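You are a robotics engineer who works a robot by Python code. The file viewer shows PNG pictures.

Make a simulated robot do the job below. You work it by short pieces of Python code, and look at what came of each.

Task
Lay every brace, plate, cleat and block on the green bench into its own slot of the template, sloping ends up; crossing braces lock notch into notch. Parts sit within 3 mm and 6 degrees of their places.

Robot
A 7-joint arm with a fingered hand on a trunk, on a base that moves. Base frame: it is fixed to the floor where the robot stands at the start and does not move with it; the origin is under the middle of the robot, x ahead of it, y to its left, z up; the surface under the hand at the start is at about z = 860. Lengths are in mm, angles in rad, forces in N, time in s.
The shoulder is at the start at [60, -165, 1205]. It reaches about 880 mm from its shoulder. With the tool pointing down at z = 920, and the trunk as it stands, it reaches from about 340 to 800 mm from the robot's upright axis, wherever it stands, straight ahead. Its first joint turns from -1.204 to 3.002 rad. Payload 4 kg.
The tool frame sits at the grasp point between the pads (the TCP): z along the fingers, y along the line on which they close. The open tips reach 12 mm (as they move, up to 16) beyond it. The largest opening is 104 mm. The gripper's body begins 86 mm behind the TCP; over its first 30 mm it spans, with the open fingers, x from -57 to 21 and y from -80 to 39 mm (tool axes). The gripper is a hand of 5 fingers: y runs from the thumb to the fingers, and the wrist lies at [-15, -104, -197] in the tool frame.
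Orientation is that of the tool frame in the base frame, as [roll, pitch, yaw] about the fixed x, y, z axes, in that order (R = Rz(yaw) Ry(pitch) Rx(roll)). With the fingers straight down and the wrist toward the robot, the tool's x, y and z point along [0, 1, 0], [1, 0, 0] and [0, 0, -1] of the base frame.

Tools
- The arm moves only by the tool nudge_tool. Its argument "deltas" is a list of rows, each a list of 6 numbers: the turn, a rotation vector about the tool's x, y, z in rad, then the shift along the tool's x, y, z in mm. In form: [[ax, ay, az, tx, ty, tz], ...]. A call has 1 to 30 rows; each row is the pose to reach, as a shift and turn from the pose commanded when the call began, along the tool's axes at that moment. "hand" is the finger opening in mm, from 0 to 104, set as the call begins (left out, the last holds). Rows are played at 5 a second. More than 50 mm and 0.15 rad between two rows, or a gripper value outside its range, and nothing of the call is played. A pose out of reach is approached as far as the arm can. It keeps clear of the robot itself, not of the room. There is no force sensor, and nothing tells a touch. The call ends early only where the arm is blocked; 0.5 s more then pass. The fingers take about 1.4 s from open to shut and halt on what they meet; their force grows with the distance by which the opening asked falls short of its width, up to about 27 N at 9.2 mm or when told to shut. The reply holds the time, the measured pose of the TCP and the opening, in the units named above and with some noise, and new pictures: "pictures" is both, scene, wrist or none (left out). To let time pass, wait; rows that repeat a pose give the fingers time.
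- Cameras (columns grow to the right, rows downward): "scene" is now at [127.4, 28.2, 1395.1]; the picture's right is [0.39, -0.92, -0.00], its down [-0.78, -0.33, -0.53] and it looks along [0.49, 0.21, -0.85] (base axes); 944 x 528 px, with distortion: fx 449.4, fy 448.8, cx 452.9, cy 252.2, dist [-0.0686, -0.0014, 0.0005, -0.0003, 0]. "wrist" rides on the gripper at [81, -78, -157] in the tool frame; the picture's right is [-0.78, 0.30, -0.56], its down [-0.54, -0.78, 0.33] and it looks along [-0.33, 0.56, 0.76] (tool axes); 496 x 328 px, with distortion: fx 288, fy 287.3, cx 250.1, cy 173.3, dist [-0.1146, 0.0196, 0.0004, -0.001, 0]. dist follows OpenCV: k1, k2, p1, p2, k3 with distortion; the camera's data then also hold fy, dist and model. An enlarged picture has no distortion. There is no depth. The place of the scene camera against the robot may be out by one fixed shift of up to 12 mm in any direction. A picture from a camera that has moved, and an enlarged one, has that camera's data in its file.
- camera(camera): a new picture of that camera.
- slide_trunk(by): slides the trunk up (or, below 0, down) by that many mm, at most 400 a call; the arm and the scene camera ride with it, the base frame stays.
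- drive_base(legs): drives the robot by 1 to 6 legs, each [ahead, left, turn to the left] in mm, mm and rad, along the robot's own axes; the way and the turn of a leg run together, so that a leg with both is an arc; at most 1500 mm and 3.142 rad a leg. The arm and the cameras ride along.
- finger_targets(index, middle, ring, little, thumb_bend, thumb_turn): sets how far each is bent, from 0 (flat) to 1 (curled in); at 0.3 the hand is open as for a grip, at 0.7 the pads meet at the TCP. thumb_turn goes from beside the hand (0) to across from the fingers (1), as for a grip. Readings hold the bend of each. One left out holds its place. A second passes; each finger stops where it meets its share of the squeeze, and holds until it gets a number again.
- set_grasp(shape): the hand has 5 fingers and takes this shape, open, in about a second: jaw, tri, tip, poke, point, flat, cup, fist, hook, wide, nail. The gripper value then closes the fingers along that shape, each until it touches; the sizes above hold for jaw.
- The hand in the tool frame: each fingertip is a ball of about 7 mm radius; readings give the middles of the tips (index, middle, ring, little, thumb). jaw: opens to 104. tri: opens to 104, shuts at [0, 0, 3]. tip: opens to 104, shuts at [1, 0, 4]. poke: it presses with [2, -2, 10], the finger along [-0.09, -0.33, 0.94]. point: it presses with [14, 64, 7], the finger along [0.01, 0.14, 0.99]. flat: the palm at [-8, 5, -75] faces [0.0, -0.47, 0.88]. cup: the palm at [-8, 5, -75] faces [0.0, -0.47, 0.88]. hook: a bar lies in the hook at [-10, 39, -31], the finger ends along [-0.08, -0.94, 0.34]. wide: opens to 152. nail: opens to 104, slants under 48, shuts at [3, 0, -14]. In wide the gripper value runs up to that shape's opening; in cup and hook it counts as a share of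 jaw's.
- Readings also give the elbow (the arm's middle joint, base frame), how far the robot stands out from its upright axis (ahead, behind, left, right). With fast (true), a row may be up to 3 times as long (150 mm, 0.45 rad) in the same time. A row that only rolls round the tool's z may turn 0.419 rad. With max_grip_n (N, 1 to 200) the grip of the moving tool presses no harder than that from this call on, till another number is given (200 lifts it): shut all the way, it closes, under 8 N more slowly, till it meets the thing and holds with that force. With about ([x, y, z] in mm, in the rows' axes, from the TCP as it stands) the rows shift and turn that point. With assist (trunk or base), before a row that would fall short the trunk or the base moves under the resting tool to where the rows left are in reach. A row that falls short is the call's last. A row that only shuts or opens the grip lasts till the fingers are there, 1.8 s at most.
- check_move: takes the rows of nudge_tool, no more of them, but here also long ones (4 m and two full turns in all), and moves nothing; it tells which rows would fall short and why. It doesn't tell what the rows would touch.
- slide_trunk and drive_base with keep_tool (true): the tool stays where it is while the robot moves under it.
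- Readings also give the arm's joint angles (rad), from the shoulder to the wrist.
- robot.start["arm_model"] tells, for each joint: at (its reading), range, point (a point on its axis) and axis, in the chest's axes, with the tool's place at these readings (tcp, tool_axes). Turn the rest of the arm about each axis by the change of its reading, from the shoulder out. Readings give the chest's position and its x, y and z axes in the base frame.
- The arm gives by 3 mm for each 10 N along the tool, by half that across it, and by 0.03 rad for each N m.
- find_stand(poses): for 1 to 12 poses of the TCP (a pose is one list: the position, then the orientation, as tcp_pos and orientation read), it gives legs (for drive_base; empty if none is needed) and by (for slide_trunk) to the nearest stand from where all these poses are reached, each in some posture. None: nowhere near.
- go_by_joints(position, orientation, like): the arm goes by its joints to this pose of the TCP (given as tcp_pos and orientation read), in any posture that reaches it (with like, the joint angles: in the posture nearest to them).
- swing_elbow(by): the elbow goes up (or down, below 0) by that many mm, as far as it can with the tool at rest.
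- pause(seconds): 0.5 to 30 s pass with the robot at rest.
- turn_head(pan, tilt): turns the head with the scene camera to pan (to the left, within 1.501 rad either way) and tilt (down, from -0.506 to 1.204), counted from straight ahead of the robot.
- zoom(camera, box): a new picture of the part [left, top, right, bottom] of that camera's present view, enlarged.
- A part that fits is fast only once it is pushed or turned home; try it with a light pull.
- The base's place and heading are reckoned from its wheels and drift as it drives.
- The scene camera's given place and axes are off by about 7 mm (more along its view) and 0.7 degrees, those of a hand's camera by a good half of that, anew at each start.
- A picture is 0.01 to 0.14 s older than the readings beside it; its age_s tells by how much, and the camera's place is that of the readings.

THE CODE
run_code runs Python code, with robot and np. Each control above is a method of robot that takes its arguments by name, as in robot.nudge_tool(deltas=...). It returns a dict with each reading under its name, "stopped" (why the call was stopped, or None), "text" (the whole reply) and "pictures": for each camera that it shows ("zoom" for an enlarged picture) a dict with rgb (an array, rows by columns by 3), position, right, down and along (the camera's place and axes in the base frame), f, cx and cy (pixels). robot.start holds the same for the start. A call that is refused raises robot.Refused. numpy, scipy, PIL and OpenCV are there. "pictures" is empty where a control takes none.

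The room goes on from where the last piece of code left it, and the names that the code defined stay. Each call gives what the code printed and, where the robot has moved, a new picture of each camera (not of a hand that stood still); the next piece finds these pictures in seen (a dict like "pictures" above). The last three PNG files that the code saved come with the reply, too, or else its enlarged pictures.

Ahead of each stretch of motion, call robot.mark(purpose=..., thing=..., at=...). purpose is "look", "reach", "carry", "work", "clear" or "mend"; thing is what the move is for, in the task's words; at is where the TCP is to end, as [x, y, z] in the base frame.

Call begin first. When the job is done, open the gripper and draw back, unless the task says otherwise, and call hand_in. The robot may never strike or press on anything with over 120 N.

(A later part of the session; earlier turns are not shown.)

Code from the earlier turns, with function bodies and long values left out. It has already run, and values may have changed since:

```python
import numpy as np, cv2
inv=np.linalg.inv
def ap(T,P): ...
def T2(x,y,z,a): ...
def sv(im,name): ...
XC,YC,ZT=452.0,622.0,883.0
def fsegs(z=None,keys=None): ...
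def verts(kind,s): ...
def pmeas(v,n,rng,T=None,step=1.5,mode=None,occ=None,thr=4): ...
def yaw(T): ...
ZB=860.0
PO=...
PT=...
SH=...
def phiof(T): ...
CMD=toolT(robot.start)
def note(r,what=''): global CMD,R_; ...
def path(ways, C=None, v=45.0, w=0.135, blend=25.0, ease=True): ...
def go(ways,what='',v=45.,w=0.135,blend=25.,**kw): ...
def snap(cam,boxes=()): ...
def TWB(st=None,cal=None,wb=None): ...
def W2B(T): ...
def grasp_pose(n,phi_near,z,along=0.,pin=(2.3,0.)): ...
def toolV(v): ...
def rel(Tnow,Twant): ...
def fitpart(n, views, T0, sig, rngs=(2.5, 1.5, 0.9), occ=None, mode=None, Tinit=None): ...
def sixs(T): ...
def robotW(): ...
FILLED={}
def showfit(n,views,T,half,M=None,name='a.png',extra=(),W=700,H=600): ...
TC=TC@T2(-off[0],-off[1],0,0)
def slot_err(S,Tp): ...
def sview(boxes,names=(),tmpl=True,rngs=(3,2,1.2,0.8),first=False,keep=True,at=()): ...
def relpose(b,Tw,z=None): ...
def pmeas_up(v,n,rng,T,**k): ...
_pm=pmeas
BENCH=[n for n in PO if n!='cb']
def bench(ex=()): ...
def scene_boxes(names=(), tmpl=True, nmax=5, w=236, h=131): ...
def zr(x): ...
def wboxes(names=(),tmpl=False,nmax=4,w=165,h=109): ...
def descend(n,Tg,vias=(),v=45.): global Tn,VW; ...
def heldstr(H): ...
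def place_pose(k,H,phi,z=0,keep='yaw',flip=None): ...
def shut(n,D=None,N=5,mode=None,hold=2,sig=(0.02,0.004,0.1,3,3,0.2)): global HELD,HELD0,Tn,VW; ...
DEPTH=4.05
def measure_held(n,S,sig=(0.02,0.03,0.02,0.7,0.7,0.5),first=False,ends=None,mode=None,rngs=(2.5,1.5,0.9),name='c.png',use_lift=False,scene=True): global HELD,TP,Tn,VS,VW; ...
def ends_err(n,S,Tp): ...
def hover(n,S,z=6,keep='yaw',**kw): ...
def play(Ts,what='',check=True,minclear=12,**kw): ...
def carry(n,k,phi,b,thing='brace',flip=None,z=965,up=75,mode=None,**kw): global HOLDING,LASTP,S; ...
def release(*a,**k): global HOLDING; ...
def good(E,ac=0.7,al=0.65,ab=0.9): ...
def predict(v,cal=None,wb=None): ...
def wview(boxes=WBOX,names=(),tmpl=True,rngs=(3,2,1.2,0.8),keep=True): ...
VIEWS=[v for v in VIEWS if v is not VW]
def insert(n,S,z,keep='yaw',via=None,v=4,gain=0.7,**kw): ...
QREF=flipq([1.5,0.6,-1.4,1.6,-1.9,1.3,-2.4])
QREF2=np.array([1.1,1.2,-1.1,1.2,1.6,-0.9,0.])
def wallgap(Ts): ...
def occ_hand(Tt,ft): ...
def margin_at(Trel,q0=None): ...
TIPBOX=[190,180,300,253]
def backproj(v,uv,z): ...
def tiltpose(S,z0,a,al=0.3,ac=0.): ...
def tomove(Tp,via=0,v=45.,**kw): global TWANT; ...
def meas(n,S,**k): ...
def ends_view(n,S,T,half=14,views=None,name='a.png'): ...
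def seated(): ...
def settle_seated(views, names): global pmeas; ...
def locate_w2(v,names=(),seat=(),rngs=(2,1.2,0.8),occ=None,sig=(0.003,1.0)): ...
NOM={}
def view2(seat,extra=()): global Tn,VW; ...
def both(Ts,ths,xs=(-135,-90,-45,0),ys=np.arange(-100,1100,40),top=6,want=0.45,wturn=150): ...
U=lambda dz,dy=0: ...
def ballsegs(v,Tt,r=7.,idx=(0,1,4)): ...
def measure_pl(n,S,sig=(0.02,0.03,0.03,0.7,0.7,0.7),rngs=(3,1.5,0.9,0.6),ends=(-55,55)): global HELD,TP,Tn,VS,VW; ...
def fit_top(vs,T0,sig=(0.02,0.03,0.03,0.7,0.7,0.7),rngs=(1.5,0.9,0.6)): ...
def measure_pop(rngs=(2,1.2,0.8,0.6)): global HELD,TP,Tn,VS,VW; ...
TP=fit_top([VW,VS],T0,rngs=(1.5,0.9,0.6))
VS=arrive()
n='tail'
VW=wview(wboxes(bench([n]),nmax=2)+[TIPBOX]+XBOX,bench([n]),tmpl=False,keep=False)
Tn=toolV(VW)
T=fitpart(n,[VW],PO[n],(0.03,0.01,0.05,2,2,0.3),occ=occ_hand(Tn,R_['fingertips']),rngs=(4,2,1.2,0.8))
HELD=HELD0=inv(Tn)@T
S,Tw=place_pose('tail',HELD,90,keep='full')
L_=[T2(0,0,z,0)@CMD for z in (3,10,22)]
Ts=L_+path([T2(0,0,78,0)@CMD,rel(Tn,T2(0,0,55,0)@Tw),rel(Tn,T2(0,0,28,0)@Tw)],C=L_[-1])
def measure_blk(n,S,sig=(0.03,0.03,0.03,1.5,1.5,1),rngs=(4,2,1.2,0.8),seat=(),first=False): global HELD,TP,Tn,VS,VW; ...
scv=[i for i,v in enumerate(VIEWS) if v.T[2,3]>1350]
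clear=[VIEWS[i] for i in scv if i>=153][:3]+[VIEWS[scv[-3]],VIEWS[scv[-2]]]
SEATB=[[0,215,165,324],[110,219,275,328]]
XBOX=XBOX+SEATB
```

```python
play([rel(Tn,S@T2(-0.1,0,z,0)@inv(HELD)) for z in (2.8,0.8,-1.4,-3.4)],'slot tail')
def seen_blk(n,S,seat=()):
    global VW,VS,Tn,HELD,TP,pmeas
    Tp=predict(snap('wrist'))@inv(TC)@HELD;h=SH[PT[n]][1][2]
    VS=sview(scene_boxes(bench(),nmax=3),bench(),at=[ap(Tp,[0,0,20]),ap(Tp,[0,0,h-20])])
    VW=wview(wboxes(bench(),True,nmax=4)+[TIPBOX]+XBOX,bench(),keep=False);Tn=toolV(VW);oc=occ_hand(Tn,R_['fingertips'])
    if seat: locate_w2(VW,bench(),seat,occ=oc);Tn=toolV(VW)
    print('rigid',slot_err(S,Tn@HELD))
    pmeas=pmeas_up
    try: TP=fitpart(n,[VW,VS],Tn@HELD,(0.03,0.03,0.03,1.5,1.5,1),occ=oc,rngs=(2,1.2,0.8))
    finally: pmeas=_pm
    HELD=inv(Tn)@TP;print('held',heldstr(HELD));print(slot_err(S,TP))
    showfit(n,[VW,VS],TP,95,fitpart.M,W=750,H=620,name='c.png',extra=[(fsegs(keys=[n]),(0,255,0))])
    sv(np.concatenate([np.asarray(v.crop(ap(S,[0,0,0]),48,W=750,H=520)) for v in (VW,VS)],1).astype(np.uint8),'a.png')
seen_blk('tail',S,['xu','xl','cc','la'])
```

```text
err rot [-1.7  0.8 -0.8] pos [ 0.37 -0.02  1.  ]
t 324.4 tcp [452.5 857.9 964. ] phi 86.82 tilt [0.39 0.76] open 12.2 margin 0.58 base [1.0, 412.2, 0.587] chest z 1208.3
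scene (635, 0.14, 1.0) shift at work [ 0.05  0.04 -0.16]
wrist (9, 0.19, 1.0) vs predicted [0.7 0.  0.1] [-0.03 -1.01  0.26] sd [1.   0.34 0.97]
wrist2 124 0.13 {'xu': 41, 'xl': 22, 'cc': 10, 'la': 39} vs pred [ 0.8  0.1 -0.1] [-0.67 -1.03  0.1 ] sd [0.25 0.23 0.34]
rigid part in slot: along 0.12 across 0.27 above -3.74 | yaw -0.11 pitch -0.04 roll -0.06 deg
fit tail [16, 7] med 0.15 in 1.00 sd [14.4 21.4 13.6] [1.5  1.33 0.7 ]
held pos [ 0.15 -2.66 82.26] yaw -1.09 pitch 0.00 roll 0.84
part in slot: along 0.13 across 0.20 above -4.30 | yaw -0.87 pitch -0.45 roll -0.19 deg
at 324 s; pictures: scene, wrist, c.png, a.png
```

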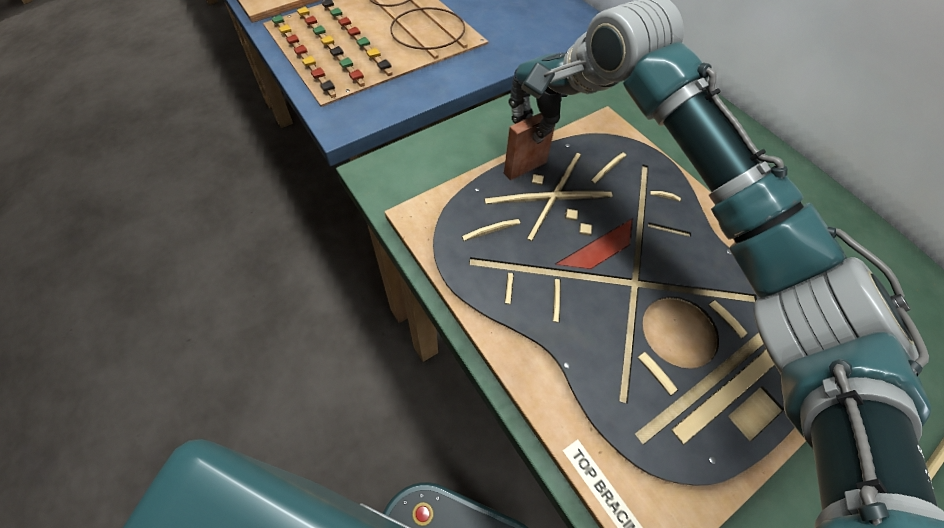

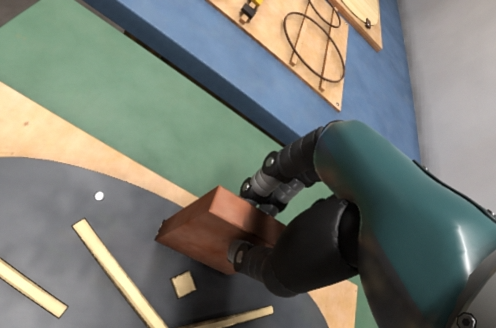

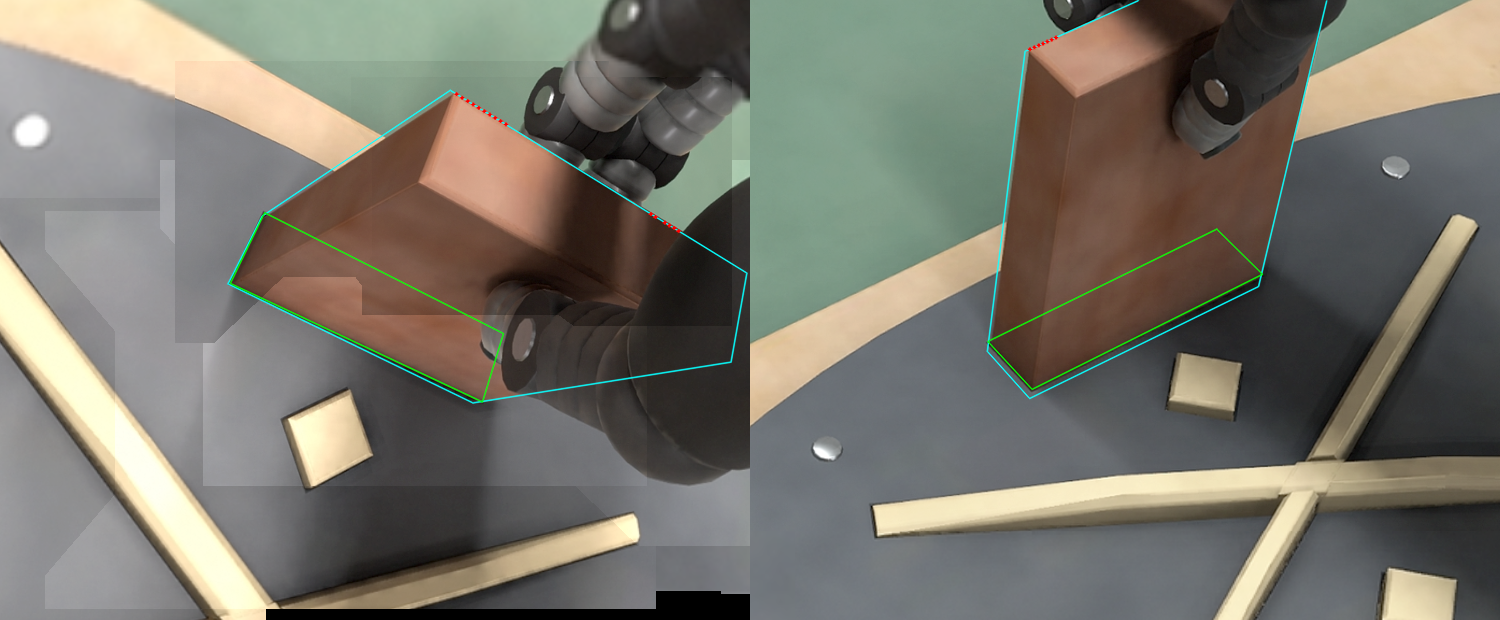

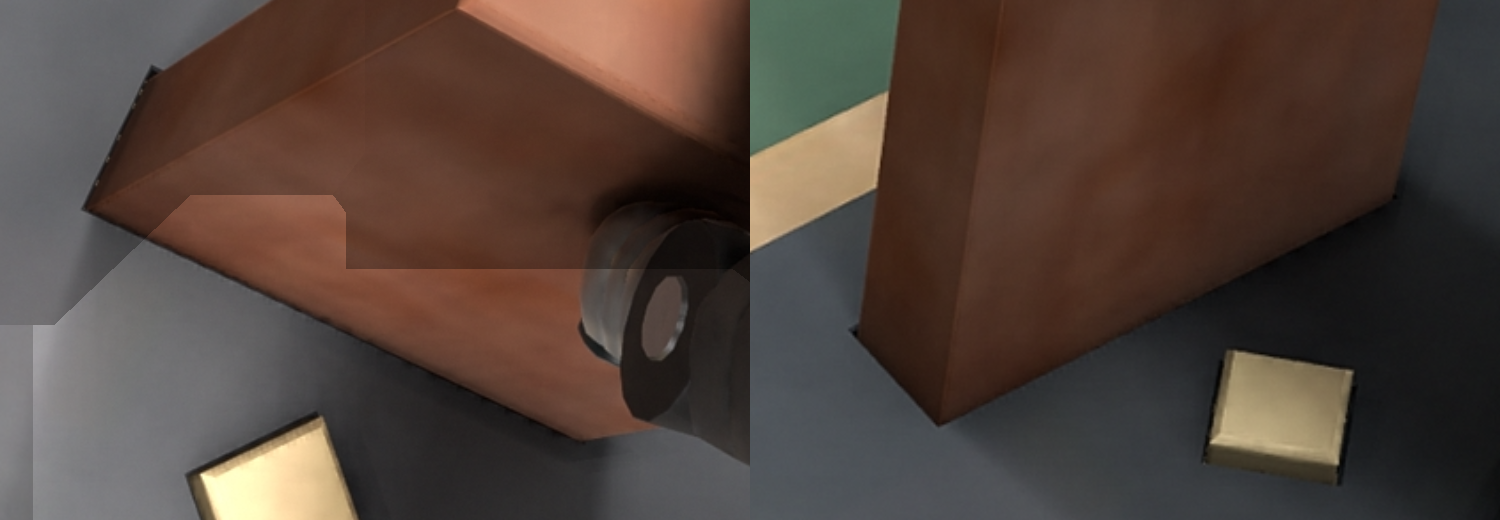

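```python
HOLDING=None
robot.mark(purpose='clear',thing='block',at=zr(CMD[:3,3]+[0,0,60]))
play([CMD],'open tail',hand=34);FILLED['tail']='tail';Sf=S@T2(0,0,-DEPTH,0);PO['tail']=Sf
VW=VWp=wview(wboxes(bench(),True,nmax=3)+[TIPBOX]+XBOX,bench(),keep=False);Tn=toolV(VW);locate_w2(VW,bench(),['xu','xl','cc','la'],occ=occ_hand(Tn,R_['fingertips']));Tn=toolV(VW)
print(heldstr(inv(Tn)@Sf),R_['fingertips'])
showfit('tail',[VW],Sf,95,W=750,H=620,name='c.png',extra=[(fsegs(keys=['tail']),(0,255,0))])
Tg_=grasp_pose('f1a',-30,ZB-6.7+1.0,along=0,pin=(2.8,-1.2));print(Tg_[:3,3],np.degrees(phiof(Tg_)))
Hn=inv(Tg_)@PO['f1a'];S_,Tw_=place_pose('f1F',Hn,41);print(Tw_[:3,3],np.degrees(phiof(Tw_)))
b0=robotW()
for T in (Tg_,Tw_):
    Tr=inv(T2(b0[0],b0[1],0,b0[2]))@T;print(Tr[:2,3],np.degrees(phiof(Tr)),margin_at(Tr,QREF if Tr[1,3]>-350 else QREF2))
o=both([Tg_,Tw_],[-10,0,10,20,30],xs=(-45,0,20),ys=np.arange(380,760,40),top=8,want=0.5)
print(wallgap([Tg_]))
```

```text
err rot [ 0. -0.  2.] pos [-0.22 -0.4   0.5 ]
t 326.1 tcp [452.7 857.5 963.5] phi 86.70 tilt [0.39 0.76] open 32.8 margin 0.58 base [1.0, 412.2, 0.587] chest z 1208.3
wrist (0, None, None) vs predicted [0. 0. 0.] [-0.  0.  0.] sd [1. 1. 1.]
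wrist2 114 0.12 {'xu': 42, 'xl': 23, 'cc': 10, 'la': 39} vs pred [ 0.6 -0.1 -0.1] [-0.57 -0.98 -0.06] sd [0.3  0.23 0.5 ]
pos [ 0.41 -2.46 81.72] yaw -1.97 pitch -0.47 roll 0.64 [[8.8, 23.5, 3.8], [-10.1, 23.2, 4.0], [-25.1, -5.7, -57.3], [-37.9, -8.2, -63.5], [0.2, -25.3, 3.0]]
[765.76 418.45 852.48] -30.58672833633261
[567.23 665.84 877.57] 40.98818922030079
[ 612.38 -431.95] -65.48072761981499 (np.float64(0.6688077935203289), array([ 1.15,  0.96, -1.4 ,  1.31,  0.72, -1.34,  1.65]))
[ 591.07 -115.47] 6.094189936818431 (np.float64(0.7384030764722014), array([ 1.17,  0.8 , -1.44,  1.77,  0.72, -1.08,  1.03]))
17 [ 20. 420.] 30 [(645, -374, -61), (597, -61, 11)] [0.66 0.79]
29 [  0. 420.] 30 [(662, -384, -61), (614, -71, 11)] [0.7  0.86]
43 [ 20. 420.] 20 [(700, -257, -51), (598, 44, 21)] [0.69 0.84]
51 [ 20. 460.] 30 [(625, -409, -61), (577, -95, 11)] [0.69 0.7 ]
54 [  0. 460.] 30 [(642, -419, -61), (594, -105, 11)] [0.73 0.76]
55 [ 20. 380.] 30 [(665, -340, -61), (617, -26, 11)] [0.66 0.9 ]
56 [  0. 420.] 20 [(719, -263, -51), (617, 37, 21)] [0.74 0.83]
58 [  0. 380.] 30 [(682, -350, -61), (634, -36, 11)] [0.7  0.94]
122.2
at 326 s; pictures: scene, wrist, c.png
```

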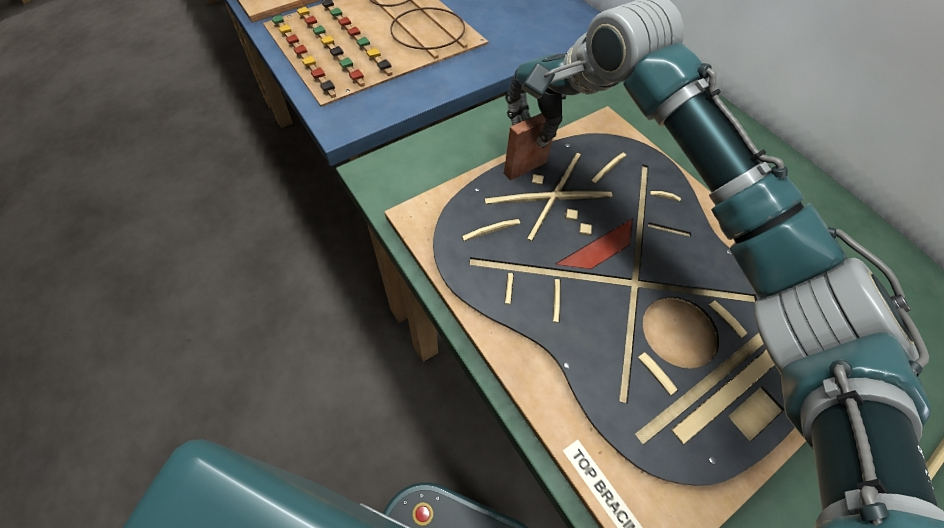

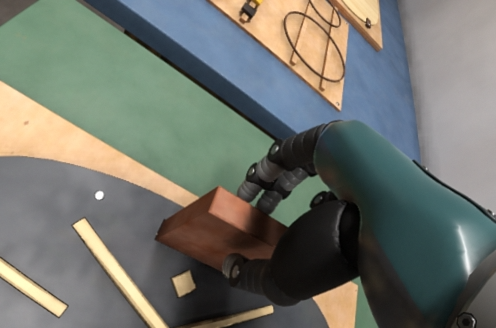

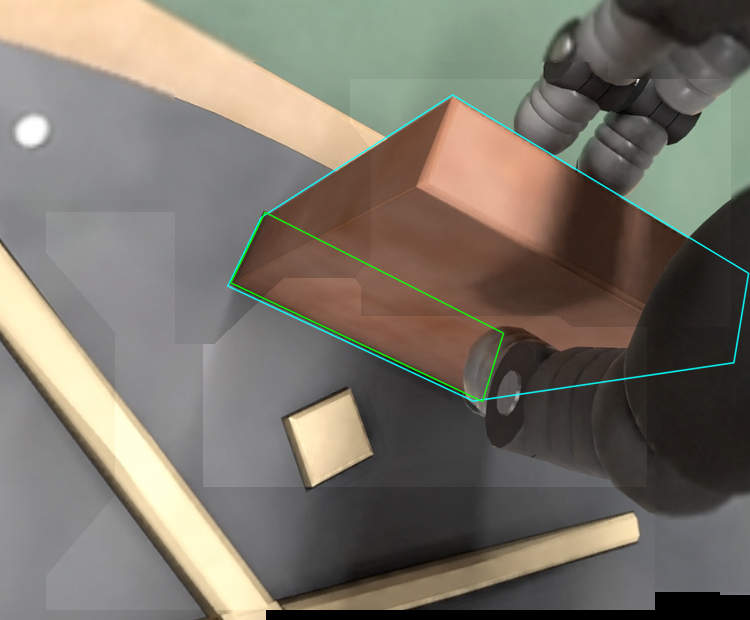

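```python
XBOX=[];BN=robotW()
robot.mark(purpose='clear',thing='block',at=zr(CMD[:3,3]+[20,-60,62]))
Ts=[T2(0,0,z,0)@CMD for z in (6,22,45)]+[T2(8,-20,62,0)@CMD,T2(22,-55,64,0)@CMD]
play(Ts,'up tail')
robot.mark(purpose='reach',thing='brace',at=zr(W2B(Tg_)[:3,3]))
note(robot.set_grasp(shape='nail'),'nail')
go([relpose(BN,Tg_,960)],'away',hand=17,max_grip_n=5)
v=sview(scene_boxes(bench(),nmax=2),bench(),at=[ap(PO['tail'],[0,0,20]),ap(PO['tail'],[0,0,80])])
def pmeas_nofoot(v,n,rng,T=None,**k):
    M=_pm(v,n,rng,T,**k);m=M['P'][:,2]>ZT+1 if len(M['i']) else np.zeros(0,bool)
    return {kk:(vv[m] if isinstance(vv,np.ndarray) else vv) for kk,vv in M.items()}
def check_blk(n,views):
    global pmeas
    pmeas=pmeas_nofoot
    try: T=fitpart(n,views,PO[n],(0.02,0.02,0.01,0.3,0.3,2),rngs=(2,1.2,0.8))
    finally: pmeas=_pm
    print(n,slot_err(PO[n],T));showfit(n,views[-1:],T@T2(0,0,0,0),100,fitpart.M[-1:],W=700,H=700,name='c.png',extra=[(fsegs(keys=[n]),(0,255,0))])
check_blk('tail',[v]);print(R_['fingertips'],R_['joint angles'])
```

```text
err rot [-0.  0. -2.] pos [-1.51 -1.8  -1.22]
t 328.2 tcp [ 476.1  800.6 1028.7] phi 86.82 tilt [0.39 0.76] open 33.1 margin 0.66 base [1.0, 412.2, 0.587] chest z 1207.4
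err rot [ 3.6 -3.  -3.1] pos [ 5.18 -2.41 -1.  ]
t 333.7 tcp [750.8 397.4 961. ] phi -31.67 tilt [-0.27 -0.04] open 17.9 margin 0.30 base [1.0, 412.2, 0.587] chest z 1207.8
scene (879, 0.18, 0.92) shift at work [ 0.05  0.06 -0.14]
fit tail [169] med 0.25 in 0.88 sd [3.  2.6 1.6] [0.21 0.21 0.33]
tail part in slot: along 0.25 across -0.22 above -0.55 | yaw -0.01 pitch -0.00 roll 0.03 deg
[[2.5, 16.2, -13.4], [-8.4, -4.6, -47.2], [-24.9, -7.5, -55.2], [-36.7, -8.1, -61.1], [1.3, -15.9, -13.9]] [0.969, 0.874, -0.745, 1.415, 0.485, -1.71, 1.332]
at 334 s; pictures: scene, wrist, c.png
```

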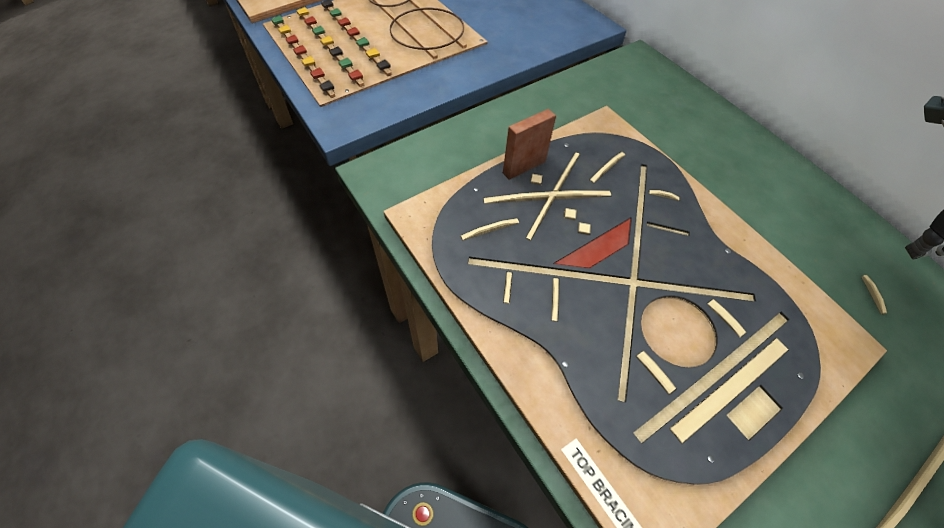

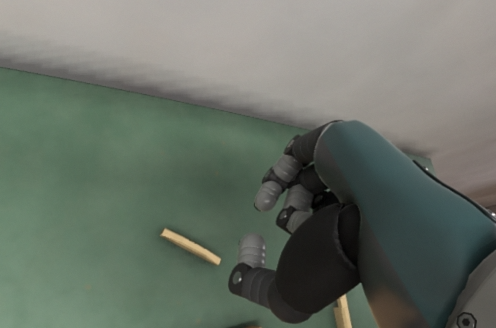

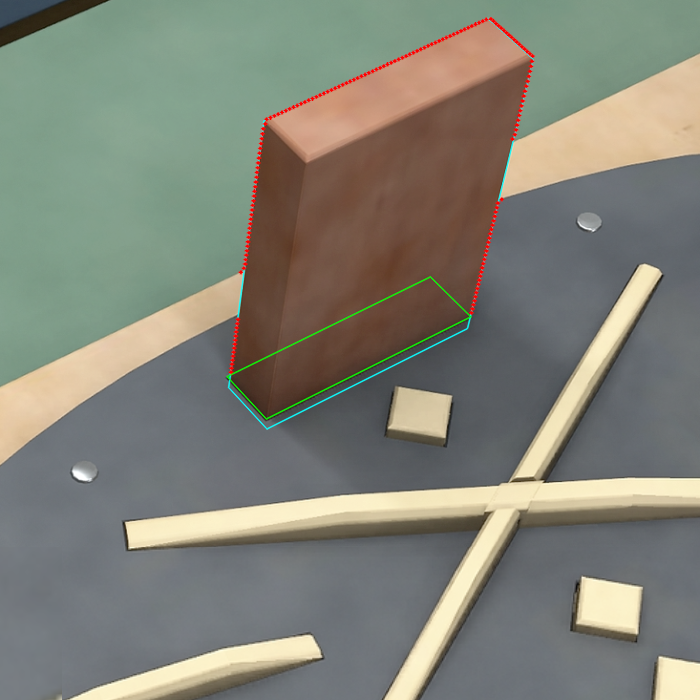

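```python
print(robot.zoom is not None)
VW=wview(wboxes(bench(),nmax=4),bench(),tmpl=False,keep=False);Tn=toolV(VW);print(sixs(inv(Tg_)@Tn))
descend('f1a',Tg_);showfit('f1a',[VW],PO['f1a'],40,W=600,H=380)
```

```text
True
wrist (73, 0.23, 1.0) vs predicted [-0.4  0.3  0.1] [ 0.31  0.69 -0.25] sd [0.46 0.36 0.75]
rot(deg) [ 0.1  -0.34 -0.03] pos [   5.     -2.83 -106.23]
err rot [-6.4  1.  -1.6] pos [-2.08  1.65  0.55]
t 334.9 tcp [750.9 389.4 854.2] phi -31.62 tilt [0.34 0.06] open 17.9 margin 0.51 base [1.0, 412.2, 0.587] chest z 1206.6
wrist (46, 0.22, 1.0) vs predicted [-0.1 -0.1 -0.1] [ 0.66 -0.28  0.48] sd [0.32 0.4  0.77]
tool vs target rot(deg) [-0.29 -0.09  0.01] pos [-0.06  0.29  0.54] tips [2.5, 16.2, -13.4] [1.3, -15.9, -13.9]
at 335 s; pictures: scene, wrist, a.png
```

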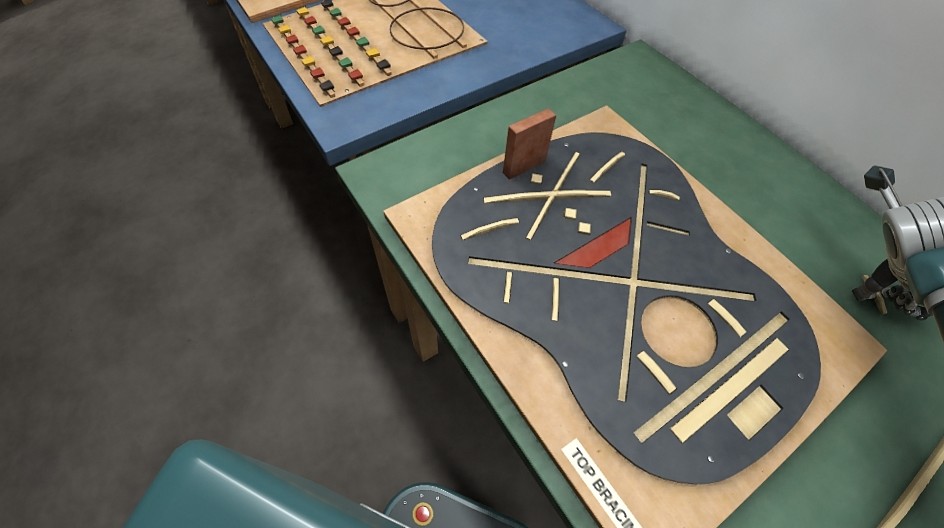

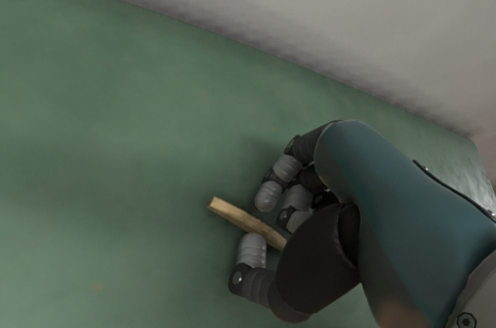

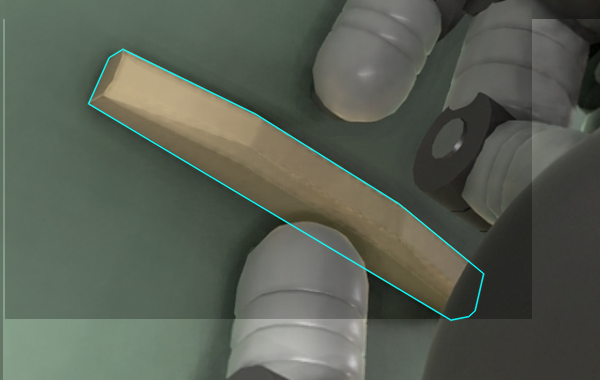

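```python
shut('f1a',None)
gap=R_['fingertips'][0][1]-R_['fingertips'][4][1];print(gap)
ok=carry('f1a','f1F',41,BN,z=925,up=60)
print(ok)
if ok: measure_held('f1a',S,sig=(0.04,0.06,0.04,0.7,0.7,0.7))
```

```text
err rot [ 0. -0. -0.] pos [ 0.54 -0.45  0.3 ]
t 336.6 tcp [750.8 390.1 853.9] phi -31.62 tilt [0.34 0.06] open 3.1 margin 0.51 base [1.0, 412.2, 0.587] chest z 1206.6
wrist (0, None, None) vs predicted [0. 0. 0.] [ 0.  0. -0.] sd [1. 1. 1.]
fit f1a [87] med 0.16 in 1.00 sd [12.8  3.9  2.7] [0.12 0.11 0.19]
moved rot(deg) [-1.06 -0.02  2.98] pos [-0.3   0.21  0.04]
held pos [ 3.5  -1.88 -6.68] yaw -2.97 pitch 0.19 roll 1.44 tips [5.9, 7.3, -13.7] [2.9, -12.2, -16.7]
19.5
place phi 38.01549692850705
err rot [-0.6 -0.   4.3] pos [-1.55 -0.5  -1.1 ]
t 340.2 tcp [558.5 641.6 926.1] phi 36.51 tilt [0.03 0.02] open 3.2 margin 0.61 base [1.0, 412.2, 0.587] chest z 1207.1
fit f1a [82] med 0.12 in 0.96 sd [15.  23.5 12.5] [0.29 0.15 0.28]
held pos [ 3.75 -1.98 -6.69] yaw -3.30 pitch -0.93 roll 2.32
tip gap 20.1
True
scene (785, 0.14, 1.0) shift at work [-0.04  0.09 -0.12]
wrist (165, 0.15, 1.0) vs predicted [-0.7  1.1  0.1] [0.84 0.2  0.  ] sd [0.12 0.12 0.44]
fit f1a [79, 62] med 0.18 in 1.00 sd [16.5 11.4  6.7] [0.09 0.13 0.25]
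held pos [ 3.41 -1.76 -6.17] yaw -2.76 pitch 0.21 roll 3.07
part in slot: along 0.54 across -0.68 above 46.08 | yaw -0.48 pitch -0.09 roll -2.90 deg
at 340 s; pictures: scene, wrist, a.png, b.png, c.png
```

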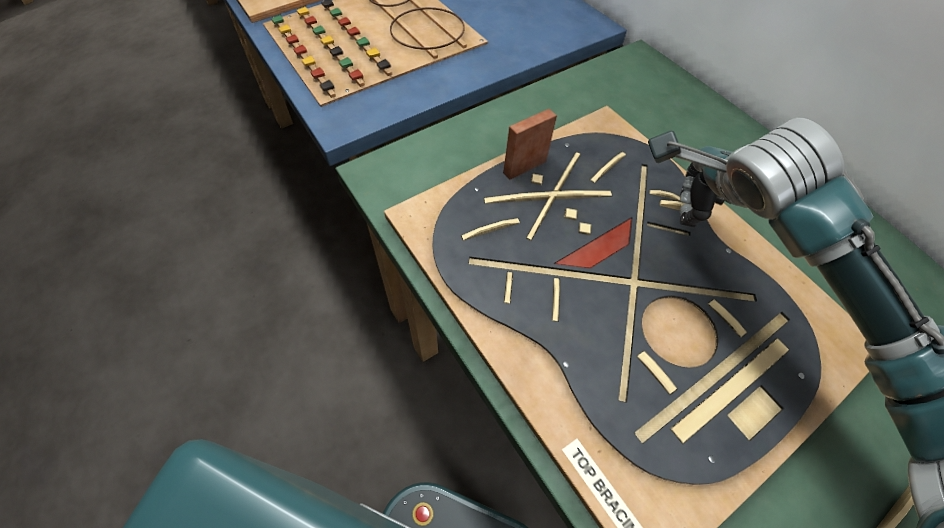

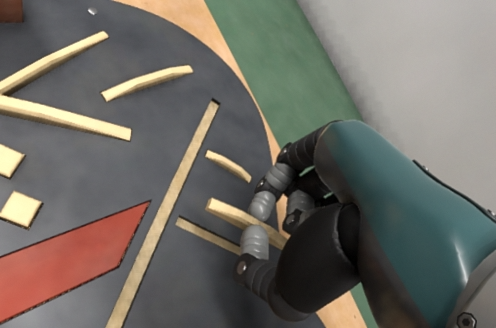

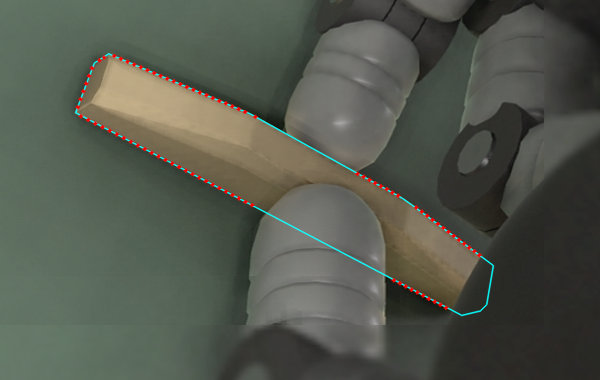

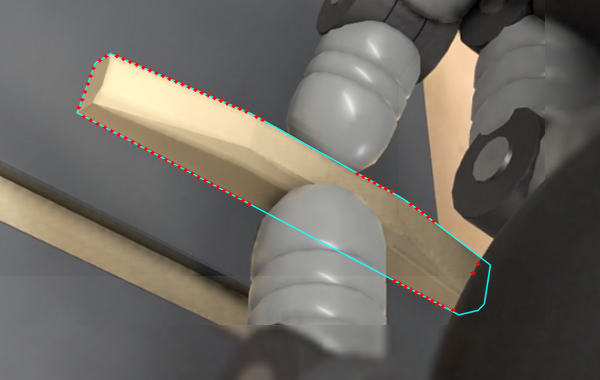

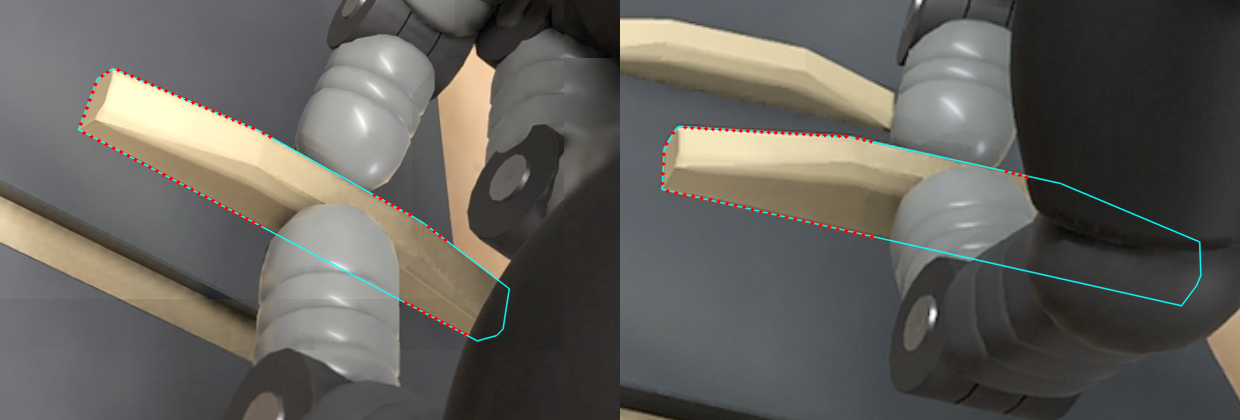

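```python
E=hover('f1a',S,4)
```

```text
err rot [0.  3.4 0.3] pos [ 0.24  0.96 -1.09]
t 341.1 tcp [559.2 643.2 885.1] phi 36.97 tilt [-0.26  0.09] open 3.2 margin 0.70 base [1.0, 412.2, 0.587] chest z 1206.8
scene (698, 0.15, 1.0) shift at work [-0.07  0.02 -0.  ]
wrist (130, 0.15, 1.0) vs predicted [-1.1  0.4 -0.2] [-0.3  -1.71  0.33] sd [0.1  0.26 0.41]
fit f1a [59, 61] med 0.21 in 1.00 sd [8.9 9.5 6.2] [0.11 0.13 0.2 ]
held pos [ 3.34 -1.71 -6.08] yaw -2.66 pitch 0.44 roll 3.11
part in slot: along -0.94 across 1.04 above 3.68 | yaw -0.06 pitch -0.08 roll -3.13 deg
   ends across 1.07 1.01  above 3.64 3.72  along -0.94
at 341 s; pictures: scene, wrist, c.png
```

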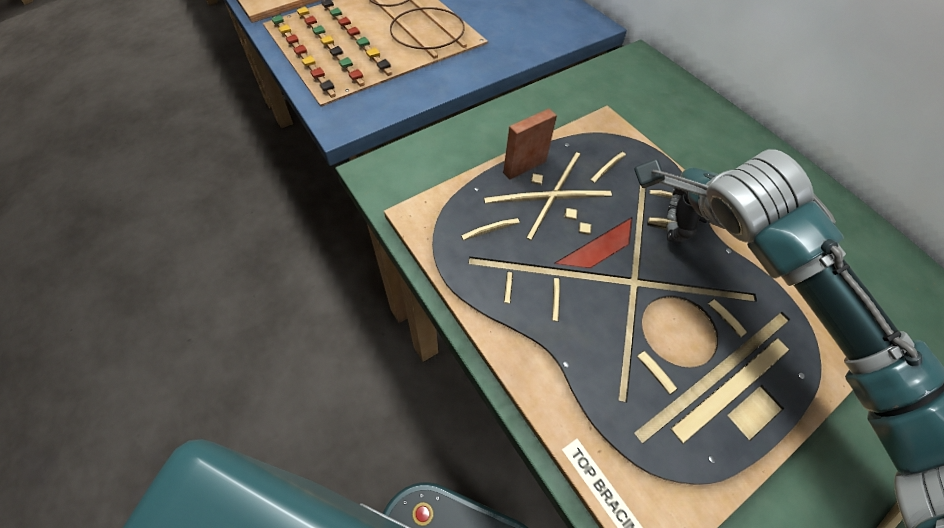

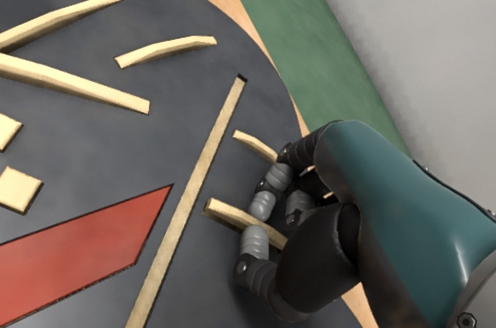

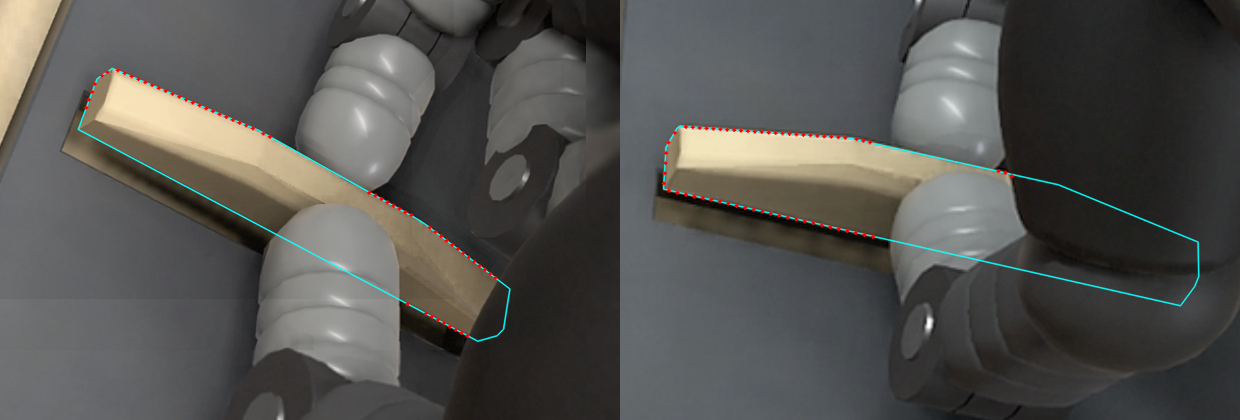

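```python
E=insert('f1a',S,0.4,gain=0.9);print(good(E))
if good(E): T=release('f1a','f1F',S,14)
```

```text
err rot [0.2 3.8 1. ] pos [0.11 0.5  0.94]
t 342.2 tcp [559.2 642.2 880.9] phi 36.97 tilt [-0.26  0.09] open 3.2 margin 0.71 base [1.0, 412.2, 0.587] chest z 1206.8
wrist (137, 0.26, 1.0) vs predicted [-1.8  2.4 -1.2] [ 0.76  0.18 -0.05] sd [0.1  0.21 0.41]
rigid: part in slot: along 0.11 across -1.13 above 1.03 | yaw -0.08 pitch -0.11 roll -3.03 deg
track err [-1.5  3.3  1.4] [-0.24 -1.02 -0.62]
scene (684, 0.16, 0.91) shift at work [-0.14  0.06  0.07]
fit f1a [44, 29] med 0.38 in 0.97 sd [22.2 15.8 10.4] [0.5  0.2  0.24]
held pos [ 3.55 -1.92 -6.48] yaw -3.69 pitch -1.63 roll 3.76
seen part in slot: along -0.11 across -1.33 above 1.43 | yaw 1.02 pitch 2.03 roll -3.57 deg
   ends across -1.84 -0.81  above 2.54 0.32  along -0.11
False
at 342 s; pictures: scene, wrist, c.png
```

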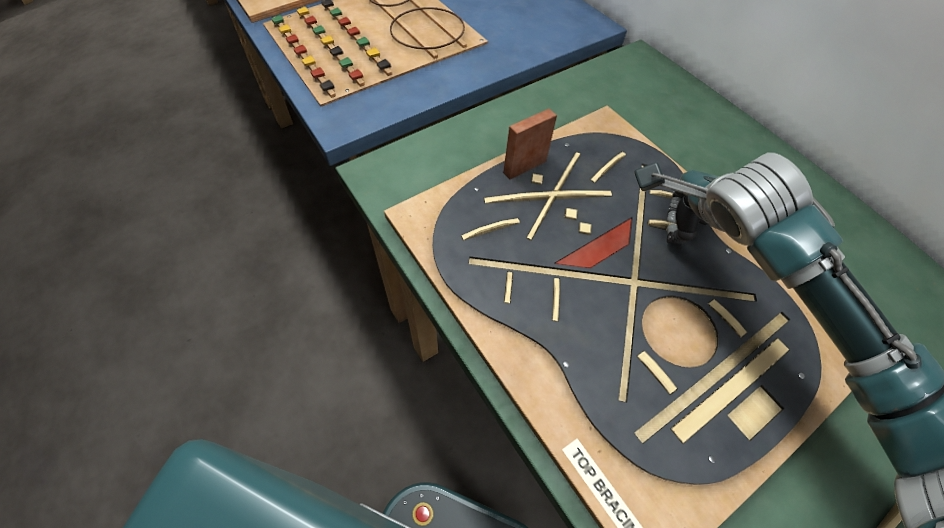

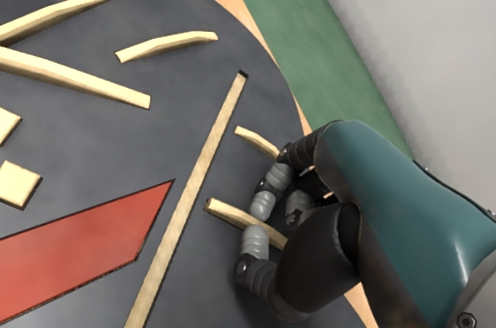

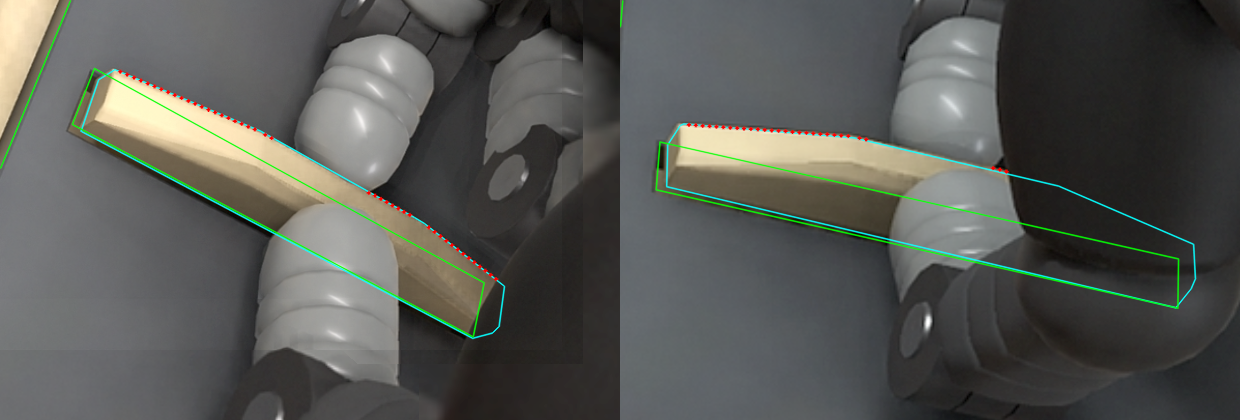

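```python
scv=[i for i,v in enumerate(VIEWS) if v.T[2,3]>1350]
cl=[VIEWS[i] for i in (153,154,155,175,176)];settle_seated(cl,['f2b','lb','ca','cb','sha','shb','f1b','f2a'])
for b in ([0,0,165,109],[100,20,265,129],[0,100,165,209],[170,100,335,209]): VW.add(robot.zoom(camera='wrist',box=b)['pictures']['zoom'])
oc=occ_hand(Tn,R_['fingertips'])
locate_w2(VW,bench(),['xu','xl','lb','f2b','cb','ca'],occ=oc);Tn=toolV(VW)
H0=inv(VIEWS[-1].T)  # placeholder
Hh=None
T=fitpart('f1a',[VW,VS],TP,(0.03,0.04,0.03,1,1,1),occ=occ_hand(Tn,R_['fingertips']),rngs=(1.5,0.9,0.6));print(slot_err(S,T));ends_err('f1a',S,T);print(heldstr(inv(Tn)@T))
showfit('f1a',[VW,VS],T,38,fitpart.M,W=750,H=520,name='c.png',extra=[(fsegs(),(0,255,0))])
ends_view('f1a',S,T,half=12)
```

```text
wrist2 325 0.37 {'xu': 42, 'xl': 25, 'lb': 27, 'f2b': 13, 'cb': 6, 'ca': 9} vs pred [-1.2  4.1 -1. ] [0.75 0.29 0.11] sd [0.05 0.14 0.26]
fit f1a [76, 39] med 0.21 in 0.98 sd [17.  14.   8.3] [0.13 0.17 0.33]
part in slot: along -0.39 across -1.49 above 1.87 | yaw 0.61 pitch 1.26 roll -2.82 deg
   ends across -1.80 -1.17  above 2.56 1.19  along -0.39
pos [ 3.84 -2.21 -7.08] yaw -3.33 pitch -0.82 roll 2.94
at 342 s; pictures: c.png, a.png
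```

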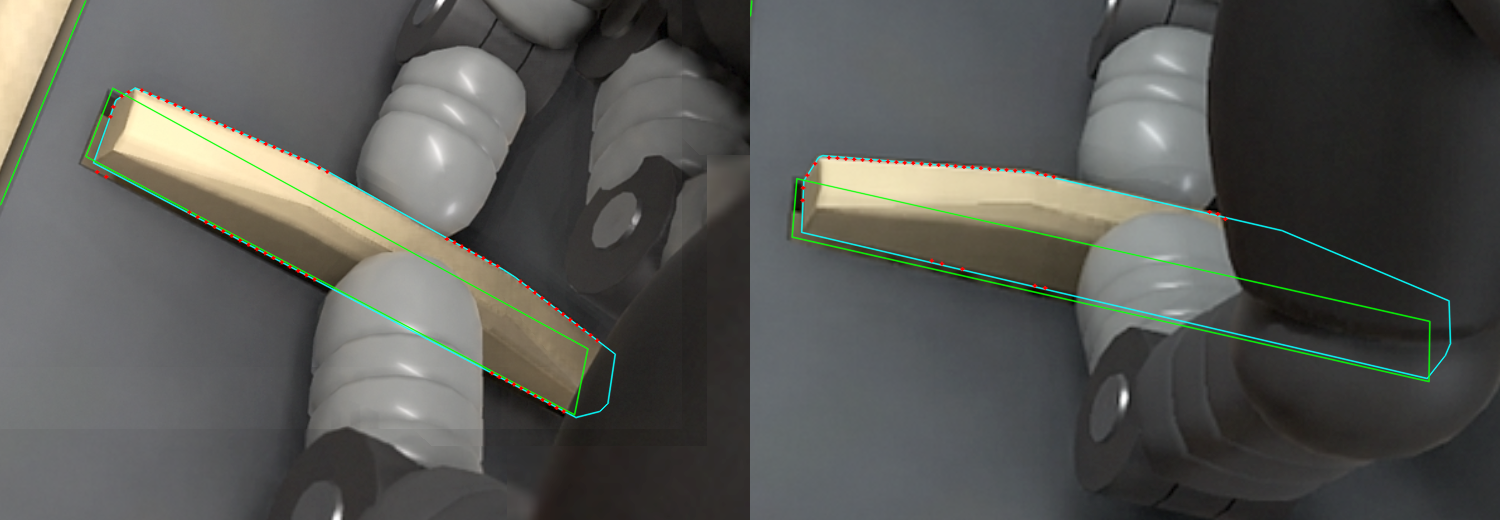

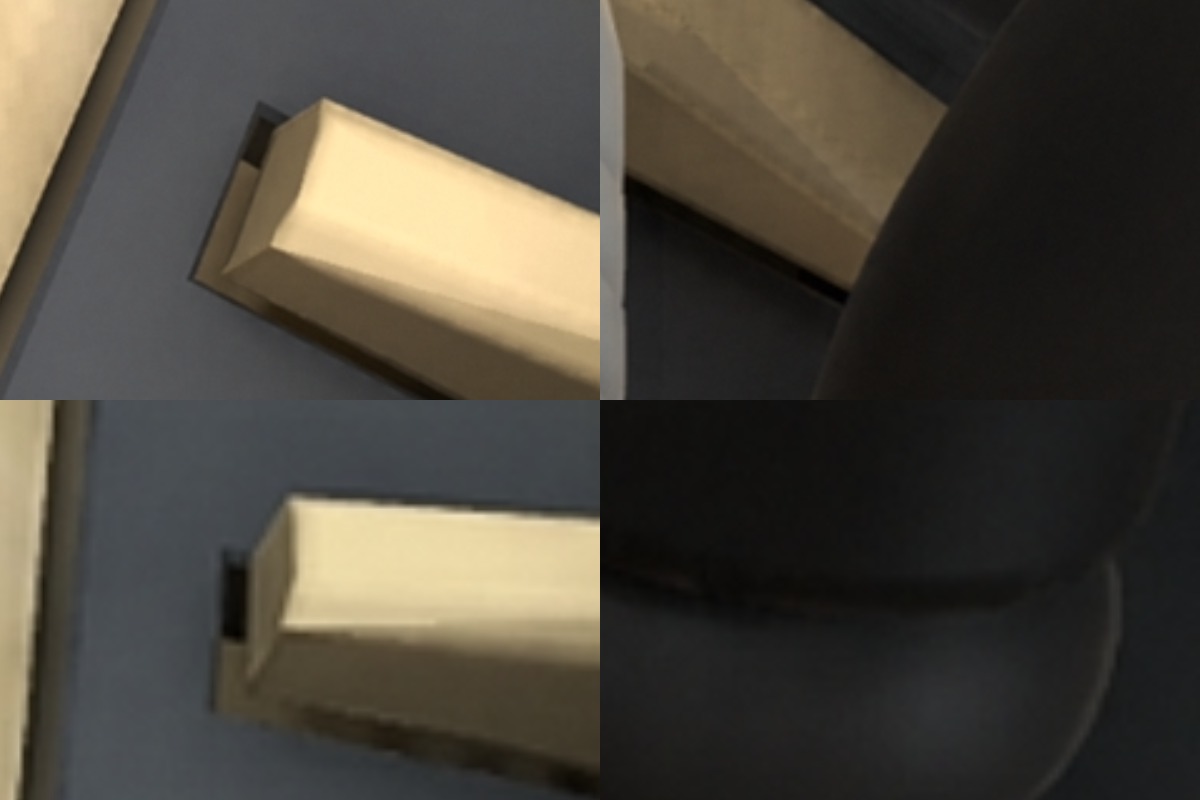

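```python
HELD=inv(Tn)@T
D=S@T2(0.1,0.85,-0.3,np.radians(-0.2))@inv(S);play([rel(Tn,D@Tn)],'shift f1a')
SEAT=['xu','xl','lb','f2b','cb','ca'];SB=[[0,0,165,109],[100,20,265,129],[0,100,165,209],[170,100,335,209]]
view2(SEAT,SB);VS=sview(scene_boxes(bench(),nmax=2),bench(),at=[ap(T,[0,0,3])])
T=fitpart('f1a',[VW,VS],Tn@HELD,(0.03,0.04,0.03,1,1,1),occ=occ_hand(Tn,R_['fingertips']),rngs=(1.5,0.9,0.6));print(slot_err(S,T));E=ends_err('f1a',S,T);print(heldstr(inv(Tn)@T))
showfit('f1a',[VW,VS],T,38,fitpart.M,W=750,H=520,name='c.png')
ends_view('f1a',S,T,half=12)
```

```text
err rot [ 0.   0.  -3.5] pos [ 0.14 -0.78 -0.1 ]
t 342.4 tcp [559.2 642.3 880.7] phi 36.97 tilt [-0.26  0.09] open 3.2 margin 0.71 base [1.0, 412.2, 0.587] chest z 1206.8
wrist (140, 0.25, 1.0) vs predicted [-1.6  2.5 -1.4] [ 0.68  0.22 -0.04] sd [0.1  0.21 0.41]
wrist2 329 0.37 {'xu': 42, 'xl': 25, 'lb': 27, 'f2b': 13, 'cb': 6, 'ca': 9} vs pred [-1.3  4.1 -1.2] [0.66 0.33 0.13] sd [0.05 0.13 0.26]
scene (685, 0.16, 0.9) shift at work [-0.1   0.03  0.05]
fit f1a [77, 49] med 0.23 in 0.97 sd [15.6 13.8  8.1] [0.12 0.15 0.29]
part in slot: along -0.55 across -1.47 above 1.86 | yaw 0.46 pitch 0.90 roll -2.37 deg
   ends across -1.71 -1.23  above 2.35 1.37  along -0.55
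pos [ 3.86 -2.29 -7.29] yaw -3.16 pitch -0.49 roll 2.47
at 342 s; pictures: scene, wrist, c.png, a.png
```

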